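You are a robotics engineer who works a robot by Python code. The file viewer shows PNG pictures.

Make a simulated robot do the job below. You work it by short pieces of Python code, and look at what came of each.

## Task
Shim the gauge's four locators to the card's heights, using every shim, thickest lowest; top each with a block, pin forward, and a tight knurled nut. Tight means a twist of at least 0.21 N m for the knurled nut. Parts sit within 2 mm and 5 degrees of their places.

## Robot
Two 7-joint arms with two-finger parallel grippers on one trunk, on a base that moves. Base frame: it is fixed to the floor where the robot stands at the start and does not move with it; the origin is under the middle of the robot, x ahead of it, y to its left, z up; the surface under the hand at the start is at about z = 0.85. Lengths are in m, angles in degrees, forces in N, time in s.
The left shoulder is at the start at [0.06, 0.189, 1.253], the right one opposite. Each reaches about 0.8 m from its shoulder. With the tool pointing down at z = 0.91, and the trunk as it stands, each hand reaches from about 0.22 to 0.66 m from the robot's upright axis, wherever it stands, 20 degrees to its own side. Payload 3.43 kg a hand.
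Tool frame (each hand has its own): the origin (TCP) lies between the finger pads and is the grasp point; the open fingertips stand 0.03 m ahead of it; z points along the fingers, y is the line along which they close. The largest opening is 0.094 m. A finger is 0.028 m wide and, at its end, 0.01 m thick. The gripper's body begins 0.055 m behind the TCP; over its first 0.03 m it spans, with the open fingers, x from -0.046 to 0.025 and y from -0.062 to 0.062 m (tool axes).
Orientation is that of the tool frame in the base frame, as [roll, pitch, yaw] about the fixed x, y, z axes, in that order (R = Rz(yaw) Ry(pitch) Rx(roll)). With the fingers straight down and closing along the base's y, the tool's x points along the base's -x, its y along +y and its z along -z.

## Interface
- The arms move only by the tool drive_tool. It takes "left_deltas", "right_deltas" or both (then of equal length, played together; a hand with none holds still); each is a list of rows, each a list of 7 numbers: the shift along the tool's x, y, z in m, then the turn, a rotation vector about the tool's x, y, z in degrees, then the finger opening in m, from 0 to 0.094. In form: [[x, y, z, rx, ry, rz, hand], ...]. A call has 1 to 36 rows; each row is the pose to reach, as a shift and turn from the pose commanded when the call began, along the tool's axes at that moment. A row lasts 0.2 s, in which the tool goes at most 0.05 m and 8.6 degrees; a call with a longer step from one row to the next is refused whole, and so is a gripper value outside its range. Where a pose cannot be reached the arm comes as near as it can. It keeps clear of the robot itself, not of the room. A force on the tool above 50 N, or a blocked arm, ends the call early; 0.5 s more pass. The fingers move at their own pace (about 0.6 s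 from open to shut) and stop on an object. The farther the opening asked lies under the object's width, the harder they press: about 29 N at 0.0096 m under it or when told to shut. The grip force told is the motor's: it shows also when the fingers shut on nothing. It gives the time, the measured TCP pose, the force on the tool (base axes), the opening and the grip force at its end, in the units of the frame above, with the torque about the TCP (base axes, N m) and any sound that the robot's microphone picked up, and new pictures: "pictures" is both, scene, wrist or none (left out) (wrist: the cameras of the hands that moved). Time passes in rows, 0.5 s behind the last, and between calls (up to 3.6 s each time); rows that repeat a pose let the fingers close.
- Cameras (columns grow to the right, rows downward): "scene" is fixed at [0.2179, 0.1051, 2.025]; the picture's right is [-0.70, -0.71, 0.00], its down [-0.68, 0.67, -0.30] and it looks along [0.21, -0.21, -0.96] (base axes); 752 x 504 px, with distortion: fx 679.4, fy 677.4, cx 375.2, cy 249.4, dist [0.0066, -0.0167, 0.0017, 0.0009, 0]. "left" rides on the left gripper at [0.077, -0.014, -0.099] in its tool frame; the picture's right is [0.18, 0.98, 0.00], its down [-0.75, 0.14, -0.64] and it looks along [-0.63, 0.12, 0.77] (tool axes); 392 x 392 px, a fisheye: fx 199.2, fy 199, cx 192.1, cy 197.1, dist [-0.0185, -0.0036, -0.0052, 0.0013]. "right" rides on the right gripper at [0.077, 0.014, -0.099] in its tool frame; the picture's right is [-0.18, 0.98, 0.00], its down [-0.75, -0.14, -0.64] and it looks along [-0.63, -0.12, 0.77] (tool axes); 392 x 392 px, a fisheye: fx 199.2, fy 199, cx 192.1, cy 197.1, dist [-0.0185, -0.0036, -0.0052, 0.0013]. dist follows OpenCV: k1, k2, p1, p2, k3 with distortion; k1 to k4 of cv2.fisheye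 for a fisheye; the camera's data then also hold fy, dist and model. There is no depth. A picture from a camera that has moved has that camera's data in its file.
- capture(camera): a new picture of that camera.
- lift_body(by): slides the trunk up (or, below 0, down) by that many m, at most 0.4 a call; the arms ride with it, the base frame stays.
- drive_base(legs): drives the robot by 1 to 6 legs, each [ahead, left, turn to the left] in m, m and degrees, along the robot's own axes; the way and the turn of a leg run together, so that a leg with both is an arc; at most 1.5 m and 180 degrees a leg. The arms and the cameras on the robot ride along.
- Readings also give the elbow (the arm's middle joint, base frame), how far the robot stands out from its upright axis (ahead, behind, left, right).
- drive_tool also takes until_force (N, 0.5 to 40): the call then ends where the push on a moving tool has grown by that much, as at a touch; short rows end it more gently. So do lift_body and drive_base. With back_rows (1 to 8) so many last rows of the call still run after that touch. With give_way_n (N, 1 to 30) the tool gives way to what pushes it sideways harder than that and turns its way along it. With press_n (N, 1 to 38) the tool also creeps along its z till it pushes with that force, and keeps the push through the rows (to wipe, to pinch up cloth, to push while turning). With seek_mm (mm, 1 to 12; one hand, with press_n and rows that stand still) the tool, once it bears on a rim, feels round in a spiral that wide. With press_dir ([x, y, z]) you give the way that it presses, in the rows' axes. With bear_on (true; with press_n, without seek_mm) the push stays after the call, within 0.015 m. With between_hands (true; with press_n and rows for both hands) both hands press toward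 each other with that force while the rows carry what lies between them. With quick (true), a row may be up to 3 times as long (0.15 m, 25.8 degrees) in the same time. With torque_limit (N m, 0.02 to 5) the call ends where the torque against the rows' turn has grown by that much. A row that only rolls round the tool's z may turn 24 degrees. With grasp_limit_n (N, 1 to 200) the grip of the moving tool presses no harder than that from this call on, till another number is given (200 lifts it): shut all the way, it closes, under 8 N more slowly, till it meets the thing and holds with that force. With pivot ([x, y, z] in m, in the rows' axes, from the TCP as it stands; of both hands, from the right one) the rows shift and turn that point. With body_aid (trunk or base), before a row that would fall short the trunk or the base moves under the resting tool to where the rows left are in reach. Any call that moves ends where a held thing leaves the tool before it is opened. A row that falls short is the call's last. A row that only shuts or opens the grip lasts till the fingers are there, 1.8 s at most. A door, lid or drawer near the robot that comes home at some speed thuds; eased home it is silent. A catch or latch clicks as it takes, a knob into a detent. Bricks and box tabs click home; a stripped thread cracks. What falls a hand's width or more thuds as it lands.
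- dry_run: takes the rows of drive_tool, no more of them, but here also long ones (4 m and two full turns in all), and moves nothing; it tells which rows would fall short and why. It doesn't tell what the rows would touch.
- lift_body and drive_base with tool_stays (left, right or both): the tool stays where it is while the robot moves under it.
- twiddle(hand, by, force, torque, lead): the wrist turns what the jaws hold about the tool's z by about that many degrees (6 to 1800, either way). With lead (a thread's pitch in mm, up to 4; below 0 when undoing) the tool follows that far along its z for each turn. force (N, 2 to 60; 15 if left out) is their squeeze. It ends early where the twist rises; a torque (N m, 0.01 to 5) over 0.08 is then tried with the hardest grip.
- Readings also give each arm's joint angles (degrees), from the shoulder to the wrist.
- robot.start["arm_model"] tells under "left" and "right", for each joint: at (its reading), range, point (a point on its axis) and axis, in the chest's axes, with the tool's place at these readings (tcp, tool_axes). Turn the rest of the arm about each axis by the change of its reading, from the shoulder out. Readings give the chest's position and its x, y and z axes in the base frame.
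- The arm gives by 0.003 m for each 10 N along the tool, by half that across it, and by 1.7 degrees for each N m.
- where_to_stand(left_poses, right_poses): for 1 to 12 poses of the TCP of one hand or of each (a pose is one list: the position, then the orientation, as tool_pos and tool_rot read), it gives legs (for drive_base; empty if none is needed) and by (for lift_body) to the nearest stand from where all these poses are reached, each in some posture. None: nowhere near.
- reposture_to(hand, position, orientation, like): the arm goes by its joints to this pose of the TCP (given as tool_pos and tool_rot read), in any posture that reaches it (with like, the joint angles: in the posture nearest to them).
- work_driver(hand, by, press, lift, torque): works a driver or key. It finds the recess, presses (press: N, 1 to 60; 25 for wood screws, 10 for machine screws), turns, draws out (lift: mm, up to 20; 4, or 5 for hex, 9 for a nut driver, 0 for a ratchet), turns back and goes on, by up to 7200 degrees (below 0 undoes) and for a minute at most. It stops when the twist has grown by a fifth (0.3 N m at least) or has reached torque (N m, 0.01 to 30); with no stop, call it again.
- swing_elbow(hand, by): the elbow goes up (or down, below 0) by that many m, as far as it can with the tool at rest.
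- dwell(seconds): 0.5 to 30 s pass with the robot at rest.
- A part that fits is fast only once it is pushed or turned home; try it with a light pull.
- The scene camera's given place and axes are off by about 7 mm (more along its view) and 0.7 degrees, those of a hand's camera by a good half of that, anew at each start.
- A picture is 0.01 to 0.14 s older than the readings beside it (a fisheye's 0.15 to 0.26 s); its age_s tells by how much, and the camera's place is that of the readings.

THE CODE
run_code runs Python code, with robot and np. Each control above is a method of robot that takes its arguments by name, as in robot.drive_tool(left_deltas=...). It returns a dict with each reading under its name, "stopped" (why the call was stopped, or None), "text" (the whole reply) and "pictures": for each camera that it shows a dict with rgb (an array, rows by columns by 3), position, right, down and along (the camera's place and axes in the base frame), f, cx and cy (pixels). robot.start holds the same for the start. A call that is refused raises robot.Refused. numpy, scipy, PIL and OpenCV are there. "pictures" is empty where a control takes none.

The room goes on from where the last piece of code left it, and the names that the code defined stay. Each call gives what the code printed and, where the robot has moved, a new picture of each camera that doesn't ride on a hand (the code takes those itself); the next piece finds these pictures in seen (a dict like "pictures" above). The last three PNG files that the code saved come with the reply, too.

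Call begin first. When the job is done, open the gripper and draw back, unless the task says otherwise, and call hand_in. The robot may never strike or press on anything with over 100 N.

Request:
begin()

```text
The code runs in /workdir/runs/start0.
time_s: 0.0
left_tool_pos: [0.4194, 0.1855, 1.0932]
left_tool_rot: [-180.0, -0.1, -179.9]
left_ft_force: [0.8, -0.6, -0.1]
left_torque: [0.0, -0.02, 0.0]
left_gripper_width: 0.0939
left_grasp_force: 0.2
left_joint angles: [-0.4, 19.7, 18.8, 107.8, 0.0, 33.7, 0.4]
left_elbow: [0.237, 0.1894, 1.5044]
right_tool_pos: [0.3297, -0.1195, 1.127]
right_tool_rot: [180.0, -0.2, 179.9]
right_ft_force: [0.7, -0.2, 0.2]
right_torque: [0.0, 0.02, 0.01]
right_gripper_width: 0.0939
right_grasp_force: 0.1
right_joint angles: [-14.5, 4.7, 17.5, 126.2, 0.0, 31.6, 14.5]
right_elbow: [0.1627, -0.1607, 1.5425]
trunk travel left (down, up): [-0.825, 0.165]
robot x, y, heading: [-0.0016, 0.0037, 0.1]
stands out: [0.466, 0.23, 0.255, 0.268]
chest position: [0.0006, -0.0006, 1.2529]
chest axes: [[1.0, 0.0, -0.0013], [0.0, 1.0, -0.0002], [0.0013, 0.0002, 1.0]]
at 0 s; pictures: scene
```

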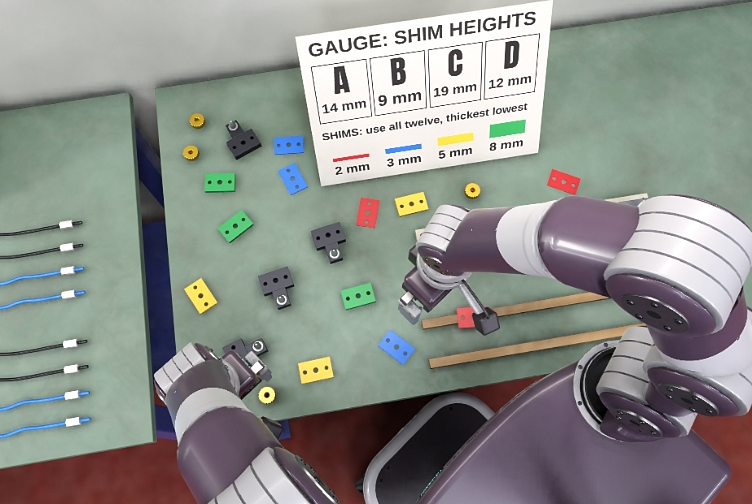

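```python
import numpy as np, cv2
from PIL import Image
print(robot.start.keys())
print(robot.start['arm_model'])
for c in ['scene','left','right']:
    r=robot.capture(camera=c)
    p=r['pictures'][c]
    print({k:v for k,v in p.items() if k!='rgb'})
    Image.fromarray(p['rgb']).resize((p['rgb'].shape[1]*2,p['rgb'].shape[0]*2),Image.LANCZOS).save(f'{c}.png')
print(r['text'])
```

```text
dict_keys(['stopped', 'text', 'time_s', 'left_tool_pos', 'left_tool_rot', 'left_ft_force', 'left_torque', 'left_gripper_width', 'left_grasp_force', 'left_joint angles', 'left_elbow', 'right_tool_pos', 'right_tool_rot', 'right_ft_force', 'right_torque', 'right_gripper_width', 'right_grasp_force', 'right_joint angles', 'right_elbow', 'trunk travel left (down, up)', 'robot x, y, heading', 'stands out', 'chest position', 'chest axes', 'pictures', 'arm_model'])
{'left': {'at': [-0.37, 19.74, 18.8, 107.79, -0.01, 33.66, 0.37], 'range': [[-129.0, 129.0], [-18.0, 155.0], [-26.0, 95.0], [2.0, 147.0], [-164.0, 164.0], [-115.0, 55.0], [-172.0, 172.0]], 'point': [[0.0586, 0.1886, -0.0995], [0.0584, 0.1886, 0.0005], [0.1119, 0.1883, 0.15], [0.2378, 0.1874, 0.2527], [0.3147, 0.1869, 0.2], [0.4168, 0.1863, 0.0471], [0.4169, 0.1863, -0.0229]], 'axis': [[-0.0013, -0.0002, 1.0], [0.0064, 1.0, 0.0002], [0.0064, 1.0, 0.0002], [0.0064, 1.0, 0.0002], [-0.5555, 0.0034, 0.8315], [0.0065, 1.0, 0.0002], [-0.0015, -0.0002, 1.0]], 'slides': [False, False, False, False, False, False, False], 'tcp': [0.4171, 0.1864, -0.1579], 'tool_axes': [[-1.0, 0.0, -0.0015], [0.0, 1.0, 0.0002], [0.0015, 0.0002, -1.0]]}, 'right': {'at': [-14.5, 4.73, 17.45, 126.2, -0.01, 31.6, 14.51], 'range': [[-129.0, 129.0], [-18.0, 155.0], [-26.0, 95.0], [2.0, 147.0], [-164.0, 164.0], [-115.0, 55.0], [-172.0, 172.0]], 'point': [[0.0586, -0.189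, -0.0996], [0.0584, -0.189, 0.0004], [0.0709, -0.1858, 0.1587], [0.1598, -0.1628, 0.2927], [0.2324, -0.144, 0.2373], [0.326, -0.1198, 0.0808], [0.3261, -0.1198, 0.0108]], 'axis': [[0.0013, 0.0002, -1.0], [-0.2503, 0.9682, -0.0002], [-0.2503, 0.9682, -0.0002], [-0.2503, 0.9682, -0.0002], [0.5087, 0.1314, -0.8509], [-0.2505, 0.9681, -0.0003], [0.0015, 0.0001, -1.0]], 'slides': [False, False, False, False, False, False, False], 'tcp': [0.3263, -0.1198, -0.1242], 'tool_axes': [[-1.0, 0.0, -0.0015], [0.0, 1.0, 0.0001], [0.0015, 0.0001, -1.0]]}}
{'position': array([0.2179, 0.1051, 2.025 ]), 'right': array([-0.7001, -0.7141,  0.    ]), 'down': array([-0.6823,  0.6689, -0.2952]), 'along': array([ 0.2108, -0.2067, -0.9554]), 'f': 679.4, 'cx': 375.2, 'cy': 249.4, 'fy': 677.4, 'dist': array([ 0.0066, -0.0167,  0.0017,  0.0009,  0.    ]), 'model': 'radial', 'age_s': 0.032}
{'position': array([0.3424, 0.1731, 1.1915]), 'right': array([-0.1839,  0.9829, -0.0014]), 'down': array([0.7544, 0.142 , 0.6409]), 'along': array([ 0.6303,  0.1168, -0.7676]), 'f': 199.2, 'cx': 192.1, 'cy': 197.1, 'fy': 199.0, 'dist': array([-0.0185, -0.0036, -0.0052,  0.0013]), 'model': 'fisheye', 'age_s': 0.208}
{'position': array([ 0.2524, -0.1055,  1.2269]), 'right': array([ 1.844e-01,  9.828e-01, -8.000e-04]), 'down': array([ 0.7536, -0.1408,  0.6421]), 'along': array([ 0.631 , -0.1191, -0.7666]), 'f': 199.2, 'cx': 192.1, 'cy': 197.1, 'fy': 199.0, 'dist': array([-0.0185, -0.0036, -0.0052,  0.0013]), 'model': 'fisheye', 'age_s': 0.196}
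taken
at 0 s; pictures: scene.png, left.png, right.png
```

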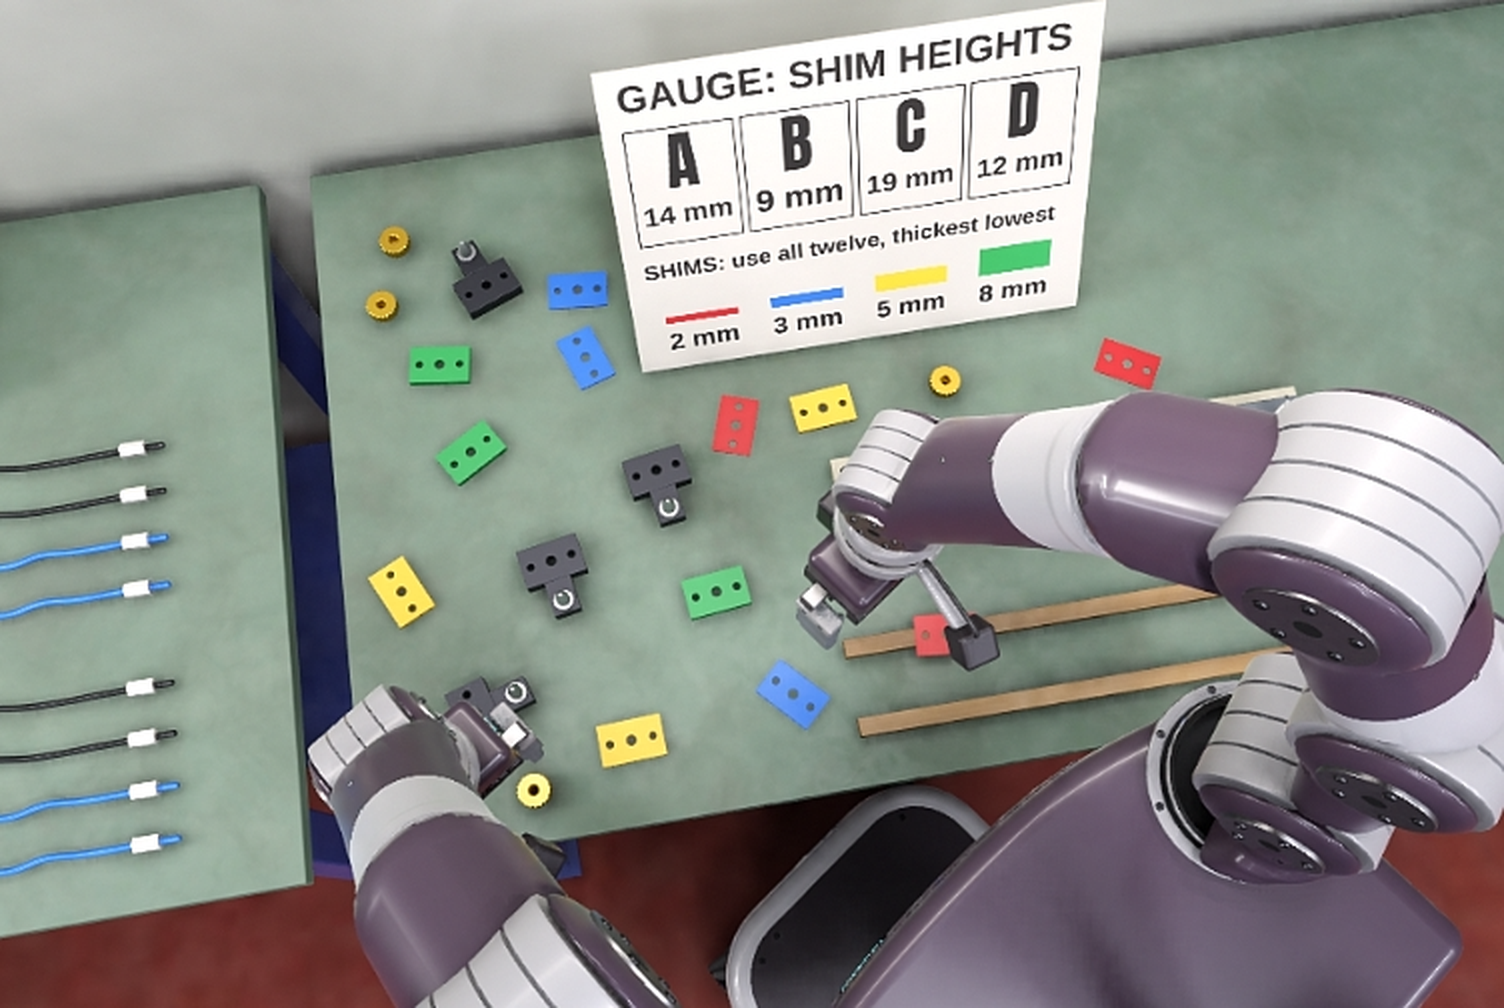

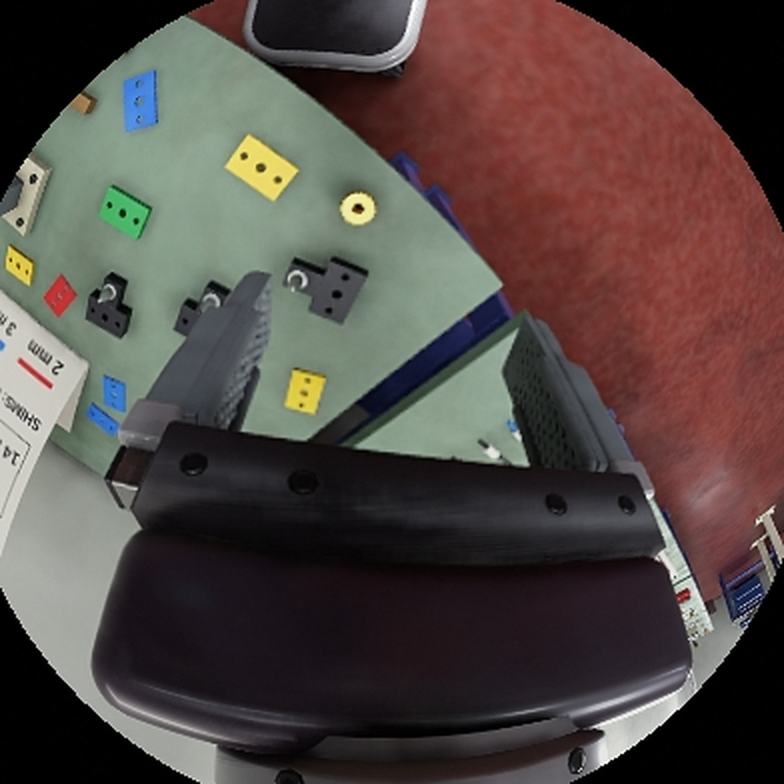

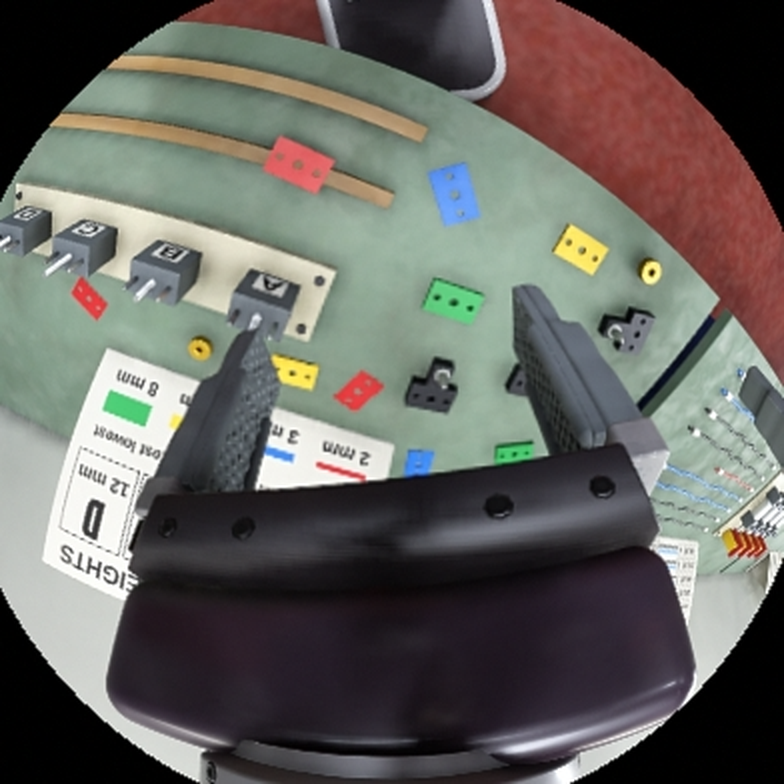

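```python
from scipy.spatial.transform import Rotation as Rot
def Rm(rpy): return Rot.from_euler('xyz',rpy,degrees=True).as_matrix()
def ray(p,u,v):
    K=np.array([[p['f'],0,p['cx']],[0,p['fy'],p['cy']],[0,0,1.]])
    pt=np.array([[[u,v]]],float)
    if p['model']=='fisheye':
        x=(u-p['cx'])/p['f']; y=(v-p['cy'])/p['fy']; td=np.hypot(x,y); k=p['dist']; t=td
        for _ in range(20):
            t=td/(1+k[0]*t**2+k[1]*t**4+k[2]*t**6+k[3]*t**8)
        s=np.sin(t)/max(td,1e-9); c=np.array([x*s,y*s,np.cos(t)])
    else:
        q=cv2.undistortPoints(pt,K,np.array(p['dist']))[0,0]; c=np.array([q[0],q[1],1.])
    d=c[0]*p['right']+c[1]*p['down']+c[2]*p['along']
    return d/np.linalg.norm(d)
def onz(p,u,v,z):
    d=ray(p,u,v); return p['position']+d*(z-p['position'][2])/d[2]
def proj(p,X):
    X=np.atleast_2d(X)-p['position']
    c=np.stack([X@p['right'],X@p['down'],X@p['along']],-1); k=p['dist']
    if p['model']=='fisheye':
        r=np.hypot(c[:,0],c[:,1]); t=np.arctan2(r,c[:,2])
        td=t*(1+k[0]*t**2+k[1]*t**4+k[2]*t**6+k[3]*t**8); s=td/np.maximum(r,1e-12)
        return np.stack([p['cx']+p['f']*c[:,0]*s,p['cy']+p['fy']*c[:,1]*s],-1)
    x=c[:,0]/c[:,2]; y=c[:,1]/c[:,2]; r2=x*x+y*y; g=1+k[0]*r2+k[1]*r2**2+k[4]*r2**3
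    xd=x*g+2*k[2]*x*y+k[3]*(r2+2*x*x); yd=y*g+k[2]*(r2+2*y*y)+2*k[3]*x*y
    return np.stack([p['cx']+p['f']*xd,p['cy']+p['fy']*yd],-1)
S0=robot.capture(camera='scene')['pictures']['scene']
pts=dict(n1=(197,120),n2=(191,152),n3=(472,190),n4=(266,395),k1=(243,143),k2=(328,235),k3=(275,281),b1=(289,144),b2=(292,179),b3=(396,347),g1=(220,182),g2=(235,226),g3=(358,296),y1=(201,296),y2=(411,204),y3=(316,370),r1=(368,212),r2=(564,182),r3=(470,318),
 tc_backleft=(156,88),tfront1=(290,416),tfront2=(555,375),card1=(321,186),card2=(538,152),rail1=(423,325),rail2=(430,364))
for k,(u,v) in pts.items(): print(k,onz(S0,u,v,0.85).round(3))
```

```text
n1 [ 0.904 -0.087  0.85 ]
n2 [ 0.86  -0.036  0.85 ]
n3 [ 0.434 -0.359  0.85 ]
n4 [0.422 0.165 0.85 ]
k1 [ 0.805 -0.118  0.85 ]
k2 [ 0.557 -0.107  0.85 ]
k3 [0.56 0.02 0.85]
b1 [ 0.742 -0.179  0.85 ]
b2 [ 0.685 -0.135  0.85 ]
b3 [ 0.325 -0.051  0.85 ]
g1 [ 0.775 -0.035  0.85 ]
g2 [0.689 0.003 0.85 ]
g3 [ 0.437 -0.067  0.85 ]
y1 [0.632 0.132 0.85 ]
y2 [ 0.494 -0.258  0.85 ]
y3 [0.393 0.075 0.85 ]
r1 [ 0.538 -0.19   0.85 ]
r2 [ 0.325 -0.493  0.85 ]
r3 [ 0.271 -0.179  0.85 ]
tc_backleft [ 1.014 -0.075  0.85 ]
tfront1 [0.368 0.159 0.85 ]
tfront2 [ 0.101 -0.211  0.85 ]
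card1 [ 0.637 -0.164  0.85 ]
card2 [ 0.4   -0.505  0.85 ]
rail1 [ 0.32  -0.112  0.85 ]
rail2 [ 0.264 -0.072  0.85 ]
at 0 s; pictures: none, as the robot has not moved
```

```python
for k,(u,v,z) in dict(basec1=(455,394,0.2),basec2=(364,485,0.2),leg=(288,436,0.05),leg2=(288,420,0.05)).items(): print(k,onz(S0,u,v,z).round(3))
ST={'last':robot.start}
def upd(r):
    if 'left_tool_pos' in r: ST['last']=r
    return r
def pose(h,r=None):
    r=r or ST['last']
    return np.array(r[h+'_tool_pos'],float),Rm(r[h+'_tool_rot'])
def Rdown(yaw):  # yaw=0: as at start (tool x toward -x base); yaw about base z
    return Rot.from_euler('z',yaw,degrees=True).as_matrix()@np.diag([-1.,1,-1])
GR={'left':0.094,'right':0.094}
def rows_to(h,P,R,g=None,step=0.04,astep=7.5,n=None,hold=0):
    p0,R0=pose(h)
    d=R0.T@(np.array(P)-p0); rv=Rot.from_matrix(R0.T@R).as_rotvec(degrees=True)
    N=n or max(1,int(np.ceil(max(np.linalg.norm(d)/step,np.linalg.norm(rv)/astep))))
    g=GR[h] if g is None else g
    rows=[[*(d*(i/N)),*(rv*(i/N)),g] for i in range(1,N+1)]
    return [[float(x) for x in r] for r in rows+[rows[-1]]*hold]
def brief(r,h):
    print(h,'t',r['time_s'],'pos',r[h+'_tool_pos'],'rot',r[h+'_tool_rot'],'F',r[h+'_ft_force'],'T',r[h+'_torque'],'w',r[h+'_gripper_width'],'gf',r[h+'_grasp_force'],'stop',r['stopped'])
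def go(h,P,R,g=None,step=0.04,astep=7.5,n=None,hold=0,show=True,**kw):
    rows=rows_to(h,P,R,g,step,astep,n,hold)
    if g is not None: GR[h]=g
    r=upd(robot.drive_tool(**{h+'_deltas':rows},**kw))
    if show: brief(r,h)
    return r
def save(img,name,s=2):
    Image.fromarray(img).resize((int(img.shape[1]*s),int(img.shape[0]*s)),Image.LANCZOS).save(name)
def cap(c): return robot.capture(camera=c)['pictures'][c]
rows=rows_to('right',[0.10,-0.50,1.15],Rdown(-70))
print(robot.dry_run(right_deltas=rows)['text'])
```

```text
basec1 [ 0.188 -0.16   0.2  ]
basec2 [0.193 0.169 0.2  ]
leg [0.433 0.236 0.05 ]
leg2 [0.465 0.207 0.05 ]
every row is in reach
at 0 s; pictures: scene
```

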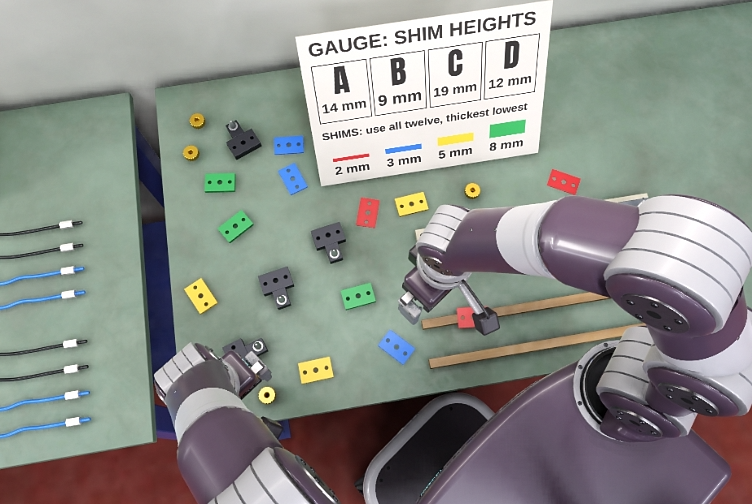

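```python
r=upd(robot.drive_base(legs=[[0,0,-35.9]]))
print(r['text'])
TH=-35.8
Tz=Rot.from_euler('z',TH,degrees=True).as_matrix()
def W(u,v,z): return Tz@np.array([u,v,z],float)
def U(P): return Tz.T@np.array(P,float)
def Rt(yaw): return Rdown(TH+yaw)
rows=rows_to('right',W(0.25,-0.48,1.13),Rt(-40))
print(robot.dry_run(right_deltas=rows)['text'])
```

```text
time_s: 2.3
left_tool_pos: [0.4497, -0.0955, 1.0935]
left_tool_rot: [180.0, -0.1, 144.0]
left_ft_force: [-0.2, 0.1, -0.3]
left_torque: [0.02, -0.02, -0.02]
left_gripper_width: 0.0939
left_grasp_force: 0.1
left_joint angles: [-0.3, 19.7, 18.8, 107.8, 0.0, 33.7, 0.3]
left_elbow: [0.3025, 0.0093, 1.5015]
right_tool_pos: [0.1954, -0.2896, 1.1269]
right_tool_rot: [-179.9, -0.1, 144.0]
right_ft_force: [-1.2, -0.4, -0.2]
right_torque: [-0.03, 0.02, 0.02]
right_gripper_width: 0.0939
right_grasp_force: 0.0
right_joint angles: [-14.5, 4.7, 17.4, 126.2, 0.0, 31.7, 14.5]
right_elbow: [0.0356, -0.2258, 1.544]
trunk travel left (down, up): [-0.825, 0.165]
robot x, y, heading: [-0.0023, 0.0024, -36.2]
stands out: [0.466, 0.25, 0.255, 0.268]
chest position: [0.0017, -0.0005, 1.2525]
chest axes: [[0.8093, -0.5874, -0.0012], [0.5874, 0.8093, -0.0004], [0.0012, -0.0004, 1.0]]
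every row is in reach
at 2 s; pictures: scene
```

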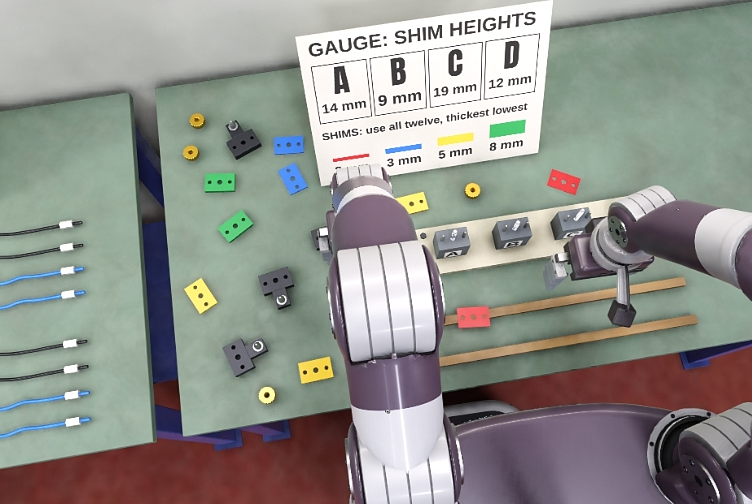

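```python
PICS=[]
def shot(h,name=None,s=2):
    p=cap(h); p['tp'],p['tR']=pose(h); p['h']=h; PICS.append(p)
    if name: save(p['rgb'],name,s)
    return p
pR=shot('right','right.png',2.5); pL=shot('left')
r=go('right',W(0.25,-0.48,1.13),Rt(-40))
r=go('left',W(0.12,0.52,1.13),Rt(60))
S1=cap('scene')
save(S1['rgb'][150:400,380:730],'gauge.png',4)
```

```text
right t 5.6 pos [-0.0768, -0.5356, 1.1309] rot [179.8, 0.1, 104.2] F [-0.7, -0.5, -0.7] T [0.0, 0.01, -0.01] w 0.0939 gf 0.0 stop None
left t 8.5 pos [0.4011, 0.3523, 1.1324] rot [-179.9, -0.2, -155.8] F [-0.2, 0.9, 1.6] T [0.0, -0.02, 0.0] w 0.0939 gf 0.1 stop None
at 9 s; pictures: scene, right.png, gauge.png
```

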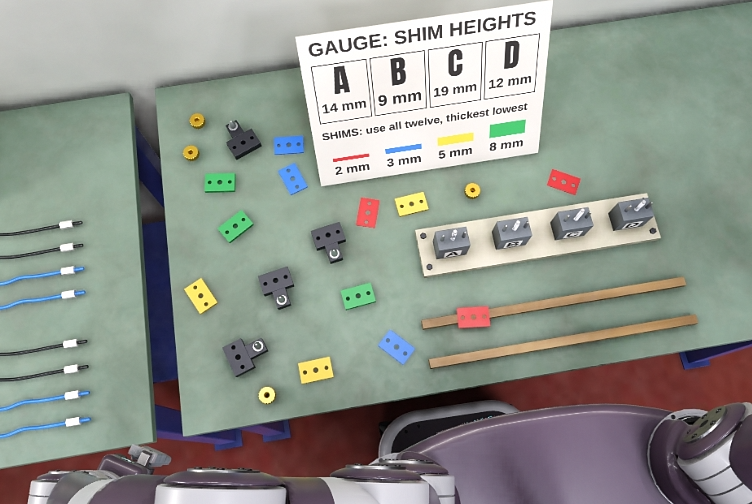

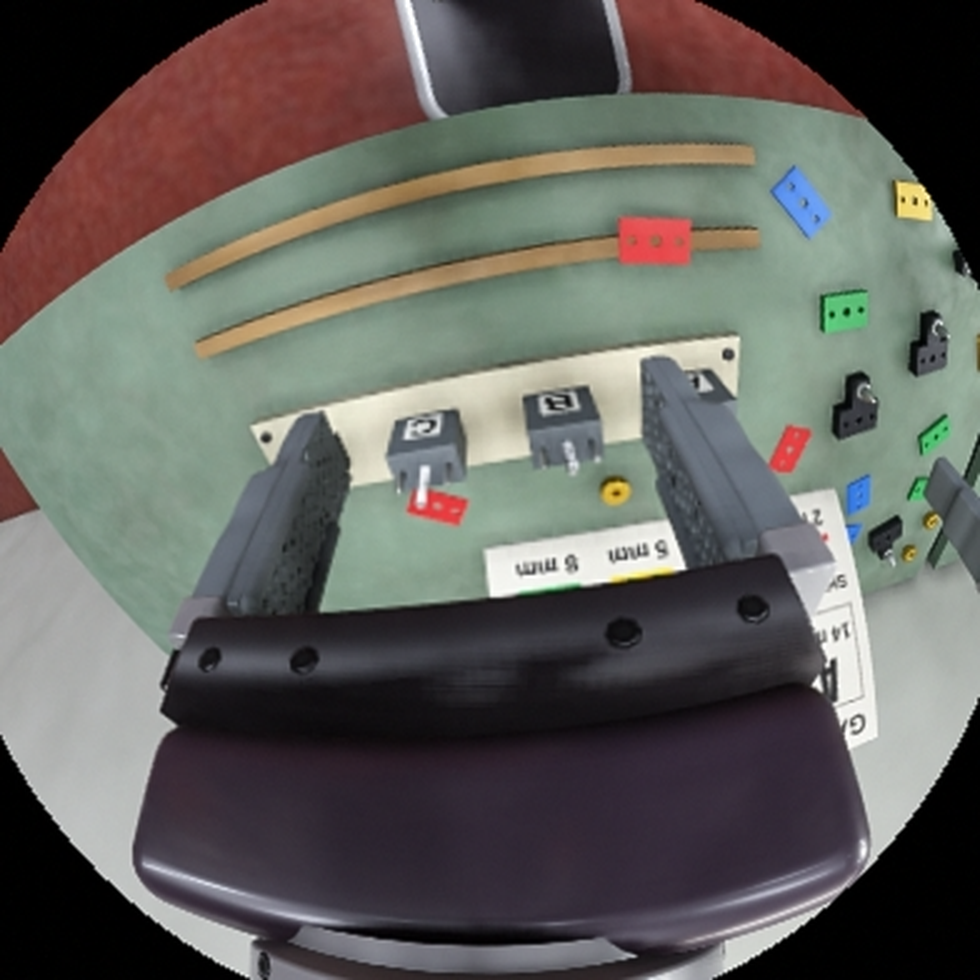

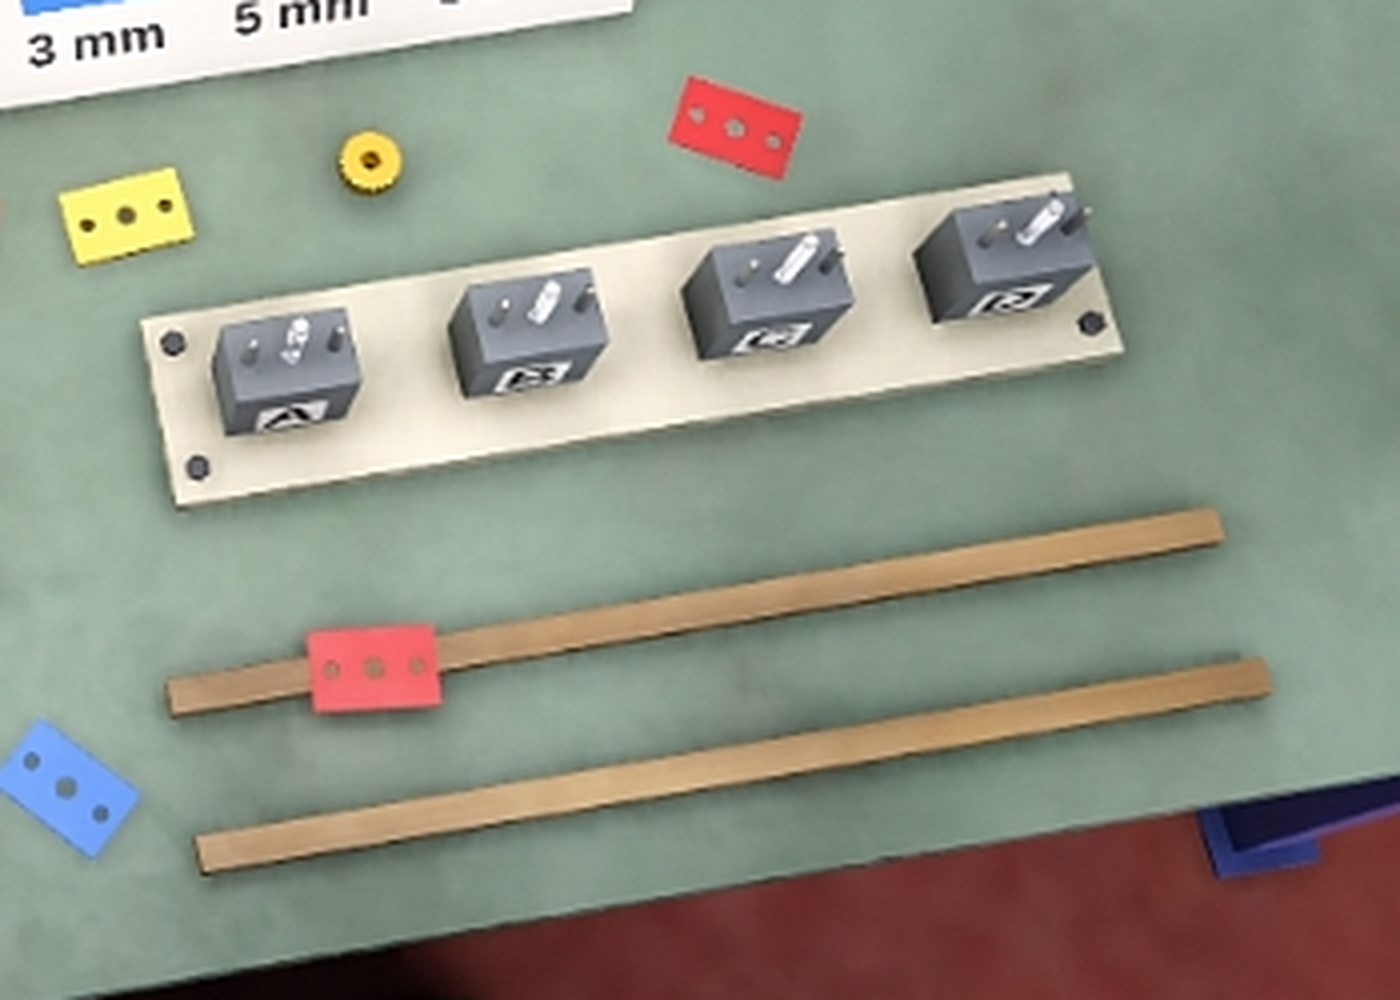

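```python
import time
import os; print(os.cpu_count())
def tri(obs):
    A=np.zeros((3,3));b=np.zeros(3)
    for p,u,v in obs:
        d=ray(p,u,v);M=np.eye(3)-np.outer(d,d);A+=M;b+=M@p['position']
    X=np.linalg.solve(A,b)
    return X,[np.round(proj(p,X)[0]-[u,v],1) for p,u,v in obs]
g=lambda x,y:(380+(x+.5)/4-.5,150+(y+.5)/4-.5)
w=lambda x,y:((x+.5)/2.5-.5,(y+.5)/2.5-.5)
for n,a,b in [('studB',g(551,288),w(573,470)),('studC',g(810,241),w(421,500)),('boltAfront',g(198,467),w(728,354)),('boltDfront',g(1092,322),w(266,437)),('r3',g(374,668),w(655,241)),('b3',g(66,787),w(804,203)),('n3',g(371,160),w(617,492)),('B top front left',g(481,364),w(600,421)),('B top front right',g(609,340),w(527,432))]:
    X,e=tri([(S1,*a),(pR,*b)]); print(n,U(X).round(4),e)
for k,(u,v) in pts.items(): print(k,U(onz(S0,u,v,0.85)).round(3))
```

```text
2
studB [ 0.4543 -0.0795  0.9655] [array([ 1.8, -2. ]), array([ 1.6, -2. ])]
studC [ 0.4507 -0.1818  0.9822] [array([ 0.9, -0.4]), array([ 0.8, -0.4])]
boltAfront [0.4264 0.0683 0.8746] [array([ 0.6, -2.8]), array([ 0.6, -2.3])]
boltDfront [ 0.4194 -0.3162  0.9117] [array([-1.2, -0.5]), array([-1. , -0.2])]
r3 [0.329  0.0088 0.8653] [array([-0.2, -3.3]), array([-0.1, -2.9])]
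b3 [0.2983 0.1493 0.8572] [array([-0.5, -2.9]), array([-0.3, -2.3])]
n3 [ 0.5527 -0.0339  0.8828] [array([ 1.3, -1.6]), array([ 0.9, -1.2])]
B top front left [ 0.4383 -0.0533  0.932 ] [array([ 2.1, -3.3]), array([ 1.9, -3.2])]
B top front right [ 0.4363 -0.106   0.9394] [array([ 1.8, -2. ]), array([ 1.6, -2.1])]
n1 [0.785 0.458 0.85 ]
n2 [0.718 0.474 0.85 ]
n3 [ 0.562 -0.037  0.85 ]
n4 [0.246 0.38  0.85 ]
k1 [0.722 0.375 0.85 ]
k2 [0.514 0.239 0.85 ]
k3 [0.443 0.344 0.85 ]
b1 [0.707 0.289 0.85 ]
b2 [0.634 0.291 0.85 ]
b3 [0.293 0.149 0.85 ]
g1 [0.649 0.425 0.85 ]
g2 [0.557 0.405 0.85 ]
g3 [0.393 0.201 0.85 ]
y1 [0.435 0.476 0.85 ]
y2 [0.551 0.08  0.85 ]
y3 [0.275 0.291 0.85 ]
r1 [0.548 0.16  0.85 ]
r2 [ 0.552 -0.21   0.85 ]
r3 [0.324 0.013 0.85 ]
tc_backleft [0.867 0.532 0.85 ]
tfront1 [0.205 0.344 0.85 ]
tfront2 [ 0.205 -0.112  0.85 ]
card1 [0.612 0.239 0.85 ]
card2 [ 0.62  -0.176  0.85 ]
rail1 [0.324 0.096 0.85 ]
rail2 [0.256 0.096 0.85 ]
at 9 s; pictures: none, as the robot has not moved
```

```python
r=go('right',W(0.43,-0.13,1.13),Rt(0))
r=go('right',W(0.45,-0.13,1.04),Rt(0),hold=2)
p=shot('right'); save(p['rgb'],'a.png',3)
r=go('right',W(0.50,-0.085,1.04),Rt(0),hold=2)
p=shot('right'); save(p['rgb'],'b.png',3)
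```

```text
right t 11.7 pos [0.2721, -0.356, 1.1294] rot [-179.8, -0.3, 144.3] F [0.5, 0.2, 0.2] T [0.0, 0.01, 0.02] w 0.0939 gf 0.0 stop None
right t 12.9 pos [0.2871, -0.3695, 1.0398] rot [-180.0, 0.1, 144.3] F [0.1, 0.3, -0.1] T [0.0, 0.01, -0.01] w 0.0939 gf 0.0 stop None
right t 13.9 pos [0.3571, -0.3603, 1.0397] rot [-180.0, 0.2, 144.3] F [0.1, 0.0, -0.5] T [-0.01, 0.0, 0.02] w 0.0939 gf 0.1 stop None
at 14 s; pictures: scene, a.png, b.png
```

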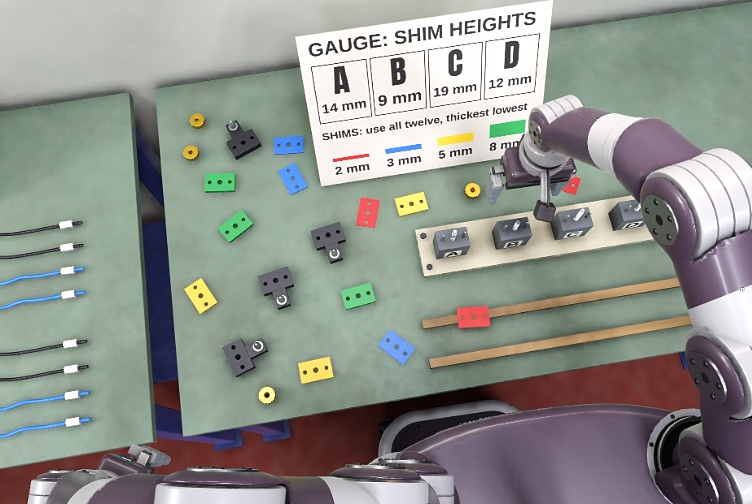

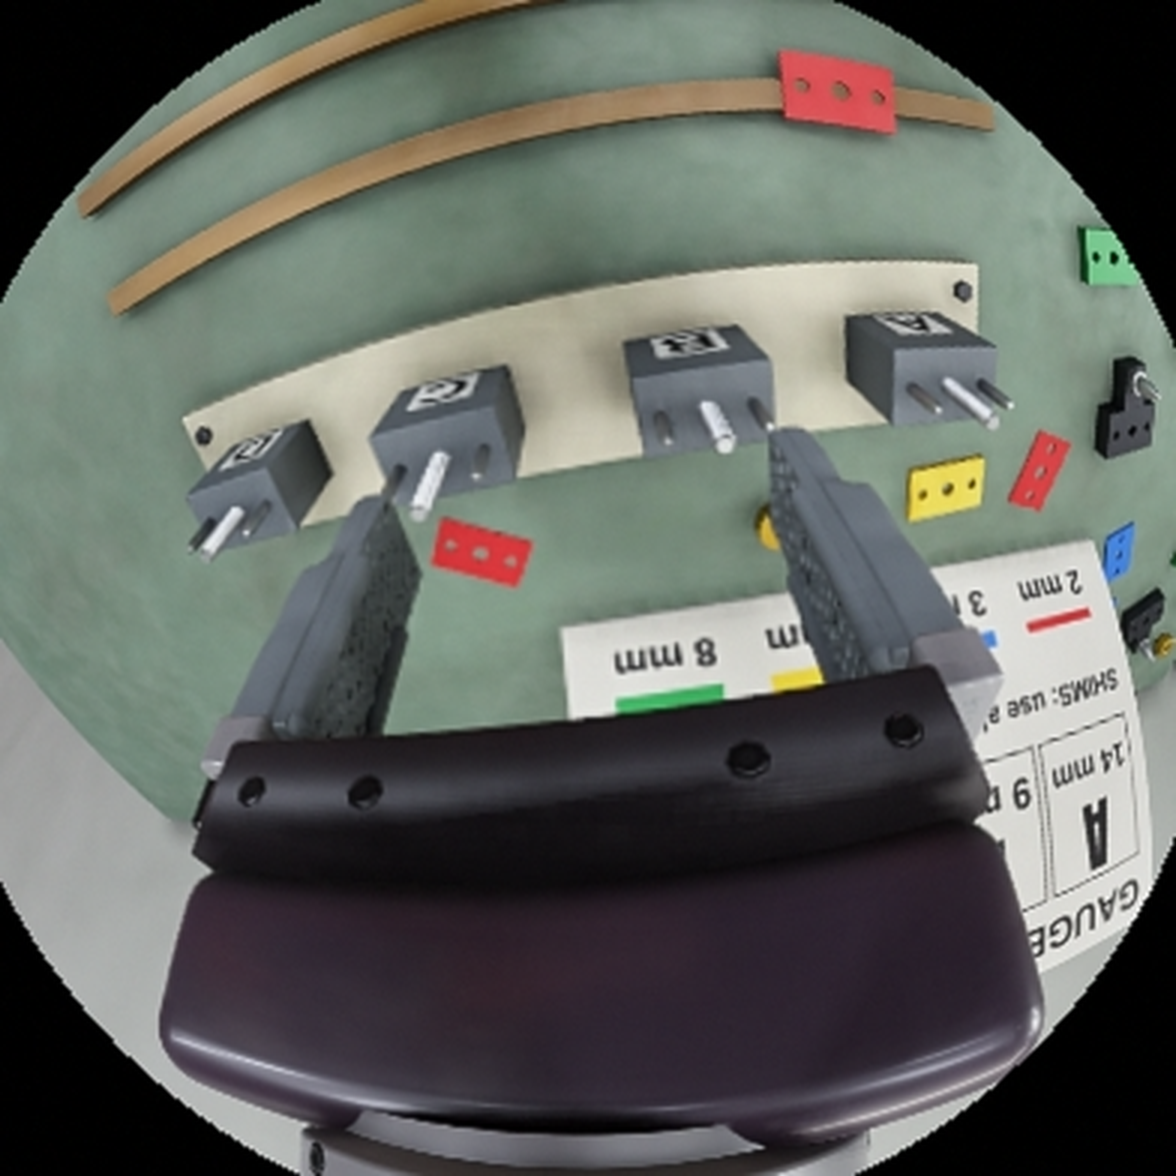

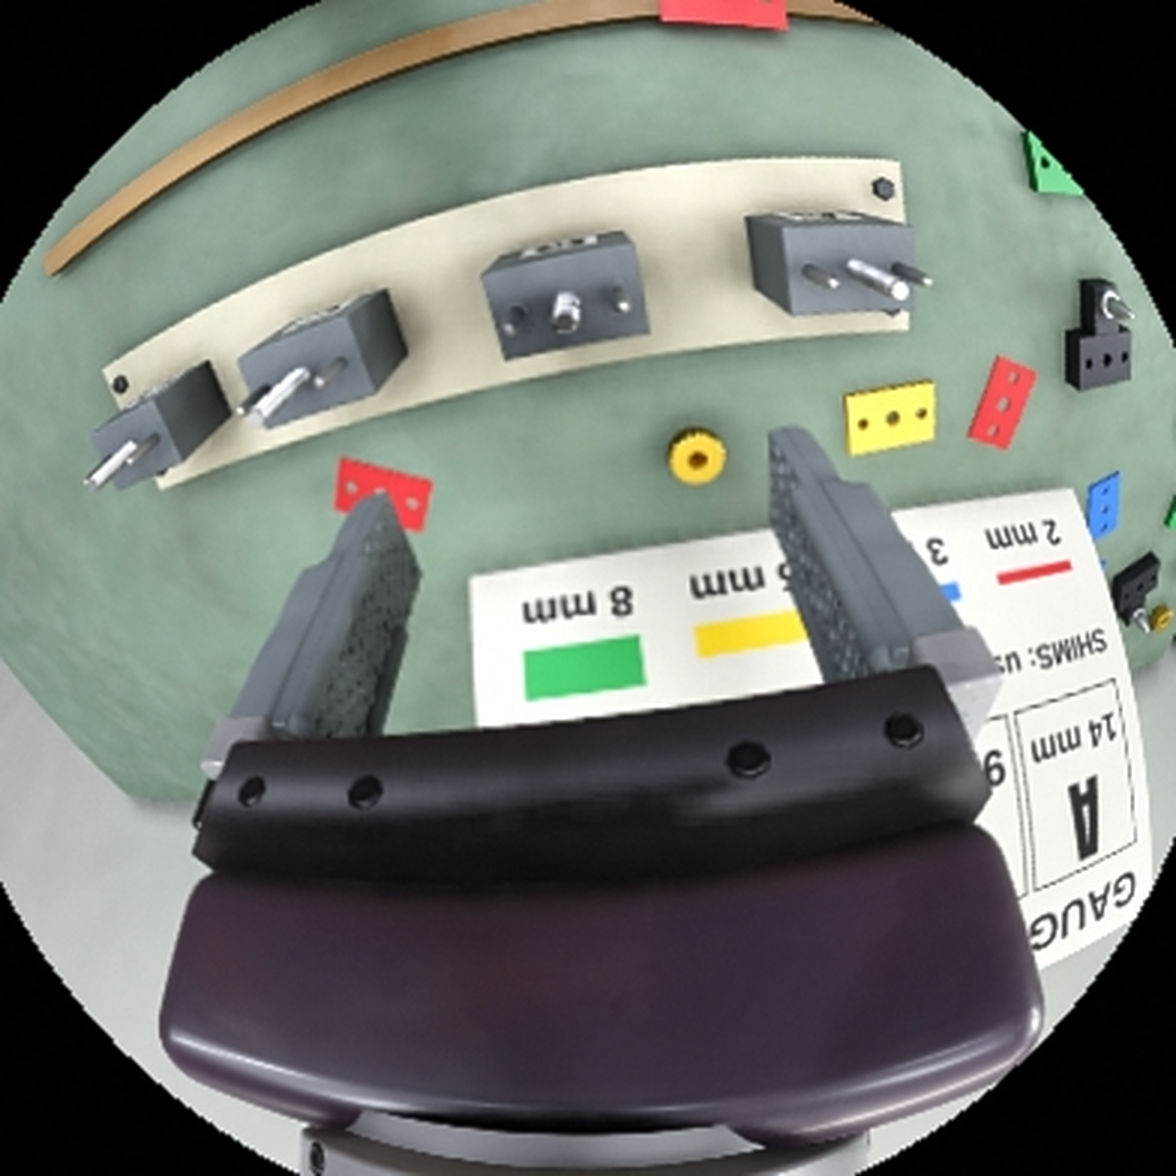

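```python
def Rtt(yaw,rx=0,ry=0): return Rt(yaw)@Rot.from_rotvec([rx,ry,0],degrees=True).as_matrix()
plan=[((0.48,-0.18,1.04),0,0,0),((0.48,-0.28,1.04),0,0,0),((0.43,-0.26,1.03),30,0,0),((0.44,-0.06,1.03),-30,0,0),((0.47,0.02,1.04),0,0,0),((0.42,0.03,1.03),45,0,0),
 ((0.36,0.08,1.03),0,0,0),((0.35,0.15,1.03),0,0,0),((0.34,0.15,0.96),0,0,0),((0.33,0.15,0.96),50,0,0),((0.33,0.15,0.96),100,0,0),((0.33,0.17,1.0),140,0,0),((0.34,0.17,1.04),70,0,0),((0.34,0.15,1.04),20,15,0),((0.34,0.15,1.04),0,-15,10),((0.34,0.15,1.0),-40,0,0),((0.32,0.14,0.97),-80,0,0),((0.34,0.12,1.06),-20,0,-15)]
for (P,yaw,rx,ry) in plan:
    rows=rows_to('right',W(*P),Rtt(yaw,rx,ry))
    t=robot.dry_run(right_deltas=rows)['text']
    if 'every row is in reach' not in t: print('skip',P,yaw,t); continue
    r=go('right',W(*P),Rtt(yaw,rx,ry),hold=3,show=False)
    p=shot('right')
    print(len(PICS)-1,(U(p['tp'])-P).round(4),Rot.from_matrix(Rtt(yaw,rx,ry).T@p['tR']).as_rotvec(degrees=True).round(2),r['stopped'],r['right_joint angles'])
    if r['stopped']: break
def montage(ims,name,cols=4,s=1):
    ims=list(ims); h=max(i.shape[0] for i in ims); w=max(i.shape[1] for i in ims)
    rows=(len(ims)+cols-1)//cols; M=np.zeros((rows*h,cols*w,3),np.uint8)
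    for k,i in enumerate(ims): M[k//cols*h:k//cols*h+i.shape[0],k%cols*w:k%cols*w+i.shape[1]]=i
    save(M,name,s)
montage([p['rgb'] for p in PICS[4:]],'m.png',5)
```

```text
4 [ 0.001  -0.0008  0.0007] [-0.  -0.   0.5] None [-1.0, 35.0, 18.3, 92.5, 0.3, 34.1, 0.9]
5 [ 0.0009 -0.0007 -0.0011] [-0.1  0.1 -0.2] None [12.2, 36.6, 17.9, 90.0, 0.1, 35.5, -12.6]
6 [-0.0007  0.0004  0.0007] [ 0.   0.4 -0.2] None [10.7, 29.1, 23.1, 101.0, -0.4, 27.1, -40.6]
7 [ 0.0006 -0.0001  0.001 ] [-0.3  0.1 -0.1] None [-18.6, 32.4, 21.6, 95.7, 0.8, 29.9, 47.8]
8 [ 0.0006 -0.0007 -0.0012] [-0.2 -0.   0.3] None [-27.0, 41.3, 16.0, 82.3, 0.3, 40.2, 27.0]
9 [-0.0002  0.0011  0.0013] [ 0.1 -0.1 -0.3] None [-31.5, 35.3, 20.5, 90.9, -0.1, 33.1, -13.8]
10 [-0.001  -0.0007 -0.0009] [0.2 0.  0.4] None [-42.0, 32.4, 22.4, 95.0, -0.3, 30.1, 42.5]
11 [-0.0002  0.0016 -0.0014] [ 0.2 -0.1 -0.1] None [-49.6, 39.7, 18.4, 84.8, -0.2, 37.0, 49.6]
12 [-0.0005 -0.0012 -0.0001] [-0.1 -0.1 -0. ] None [-50.3, 46.9, 22.0, 82.4, 0.3, 28.6, 49.9]
13 [0.001  0.0009 0.0012] [-0.1  0.2 -0.1] None [-51.4, 46.7, 21.9, 83.4, 0.4, 28.0, 0.8]
14 [ 0.0005 -0.0004  0.0003] [ 0.1 -0.3  0. ] None [-51.3, 46.1, 22.7, 83.7, 0.6, 27.2, -49.5]
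15 [-0.0016  0.0004 -0.0009] [-0. -0.  0.] None [-53.1, 43.5, 20.0, 82.4, 0.2, 34.1, -87.1]
16 [ 0.0009  0.0006 -0.0008] [-0.1  0.2  0. ] None [-51.9, 40.0, 18.0, 82.0, 0.1, 40.1, -18.4]
17 [-0.0008  0.0009  0.001 ] [ 0.2  -0.07  0.12] None [-56.1, 42.4, 17.9, 78.2, -15.8, 51.5, 47.1]
18 [ 0.0014 -0.0006  0.0002] [-0.1   0.18 -0.24] None [-41.9, 34.7, 23.3, 87.7, 31.8, 36.0, 15.5]
19 [-0.0002 -0.001  -0.0003] [-0.2 -0.1  0.1] None [-50.4, 43.0, 18.1, 86.9, 0.0, 31.6, 90.5]
20 [-0.0004  0.0005 -0.0001] [ 0.  -0.1  0.2] None [-51.6, 43.7, 21.6, 89.0, 0.3, 25.6, 131.5]
21 [ 0.0006 -0.0006 -0.0002] [ 0.3  0.1 -0. ] None [-54.8, 30.3, 19.7, 97.2, -28.0, 32.0, 98.4]
at 48 s; pictures: scene, m.png
```

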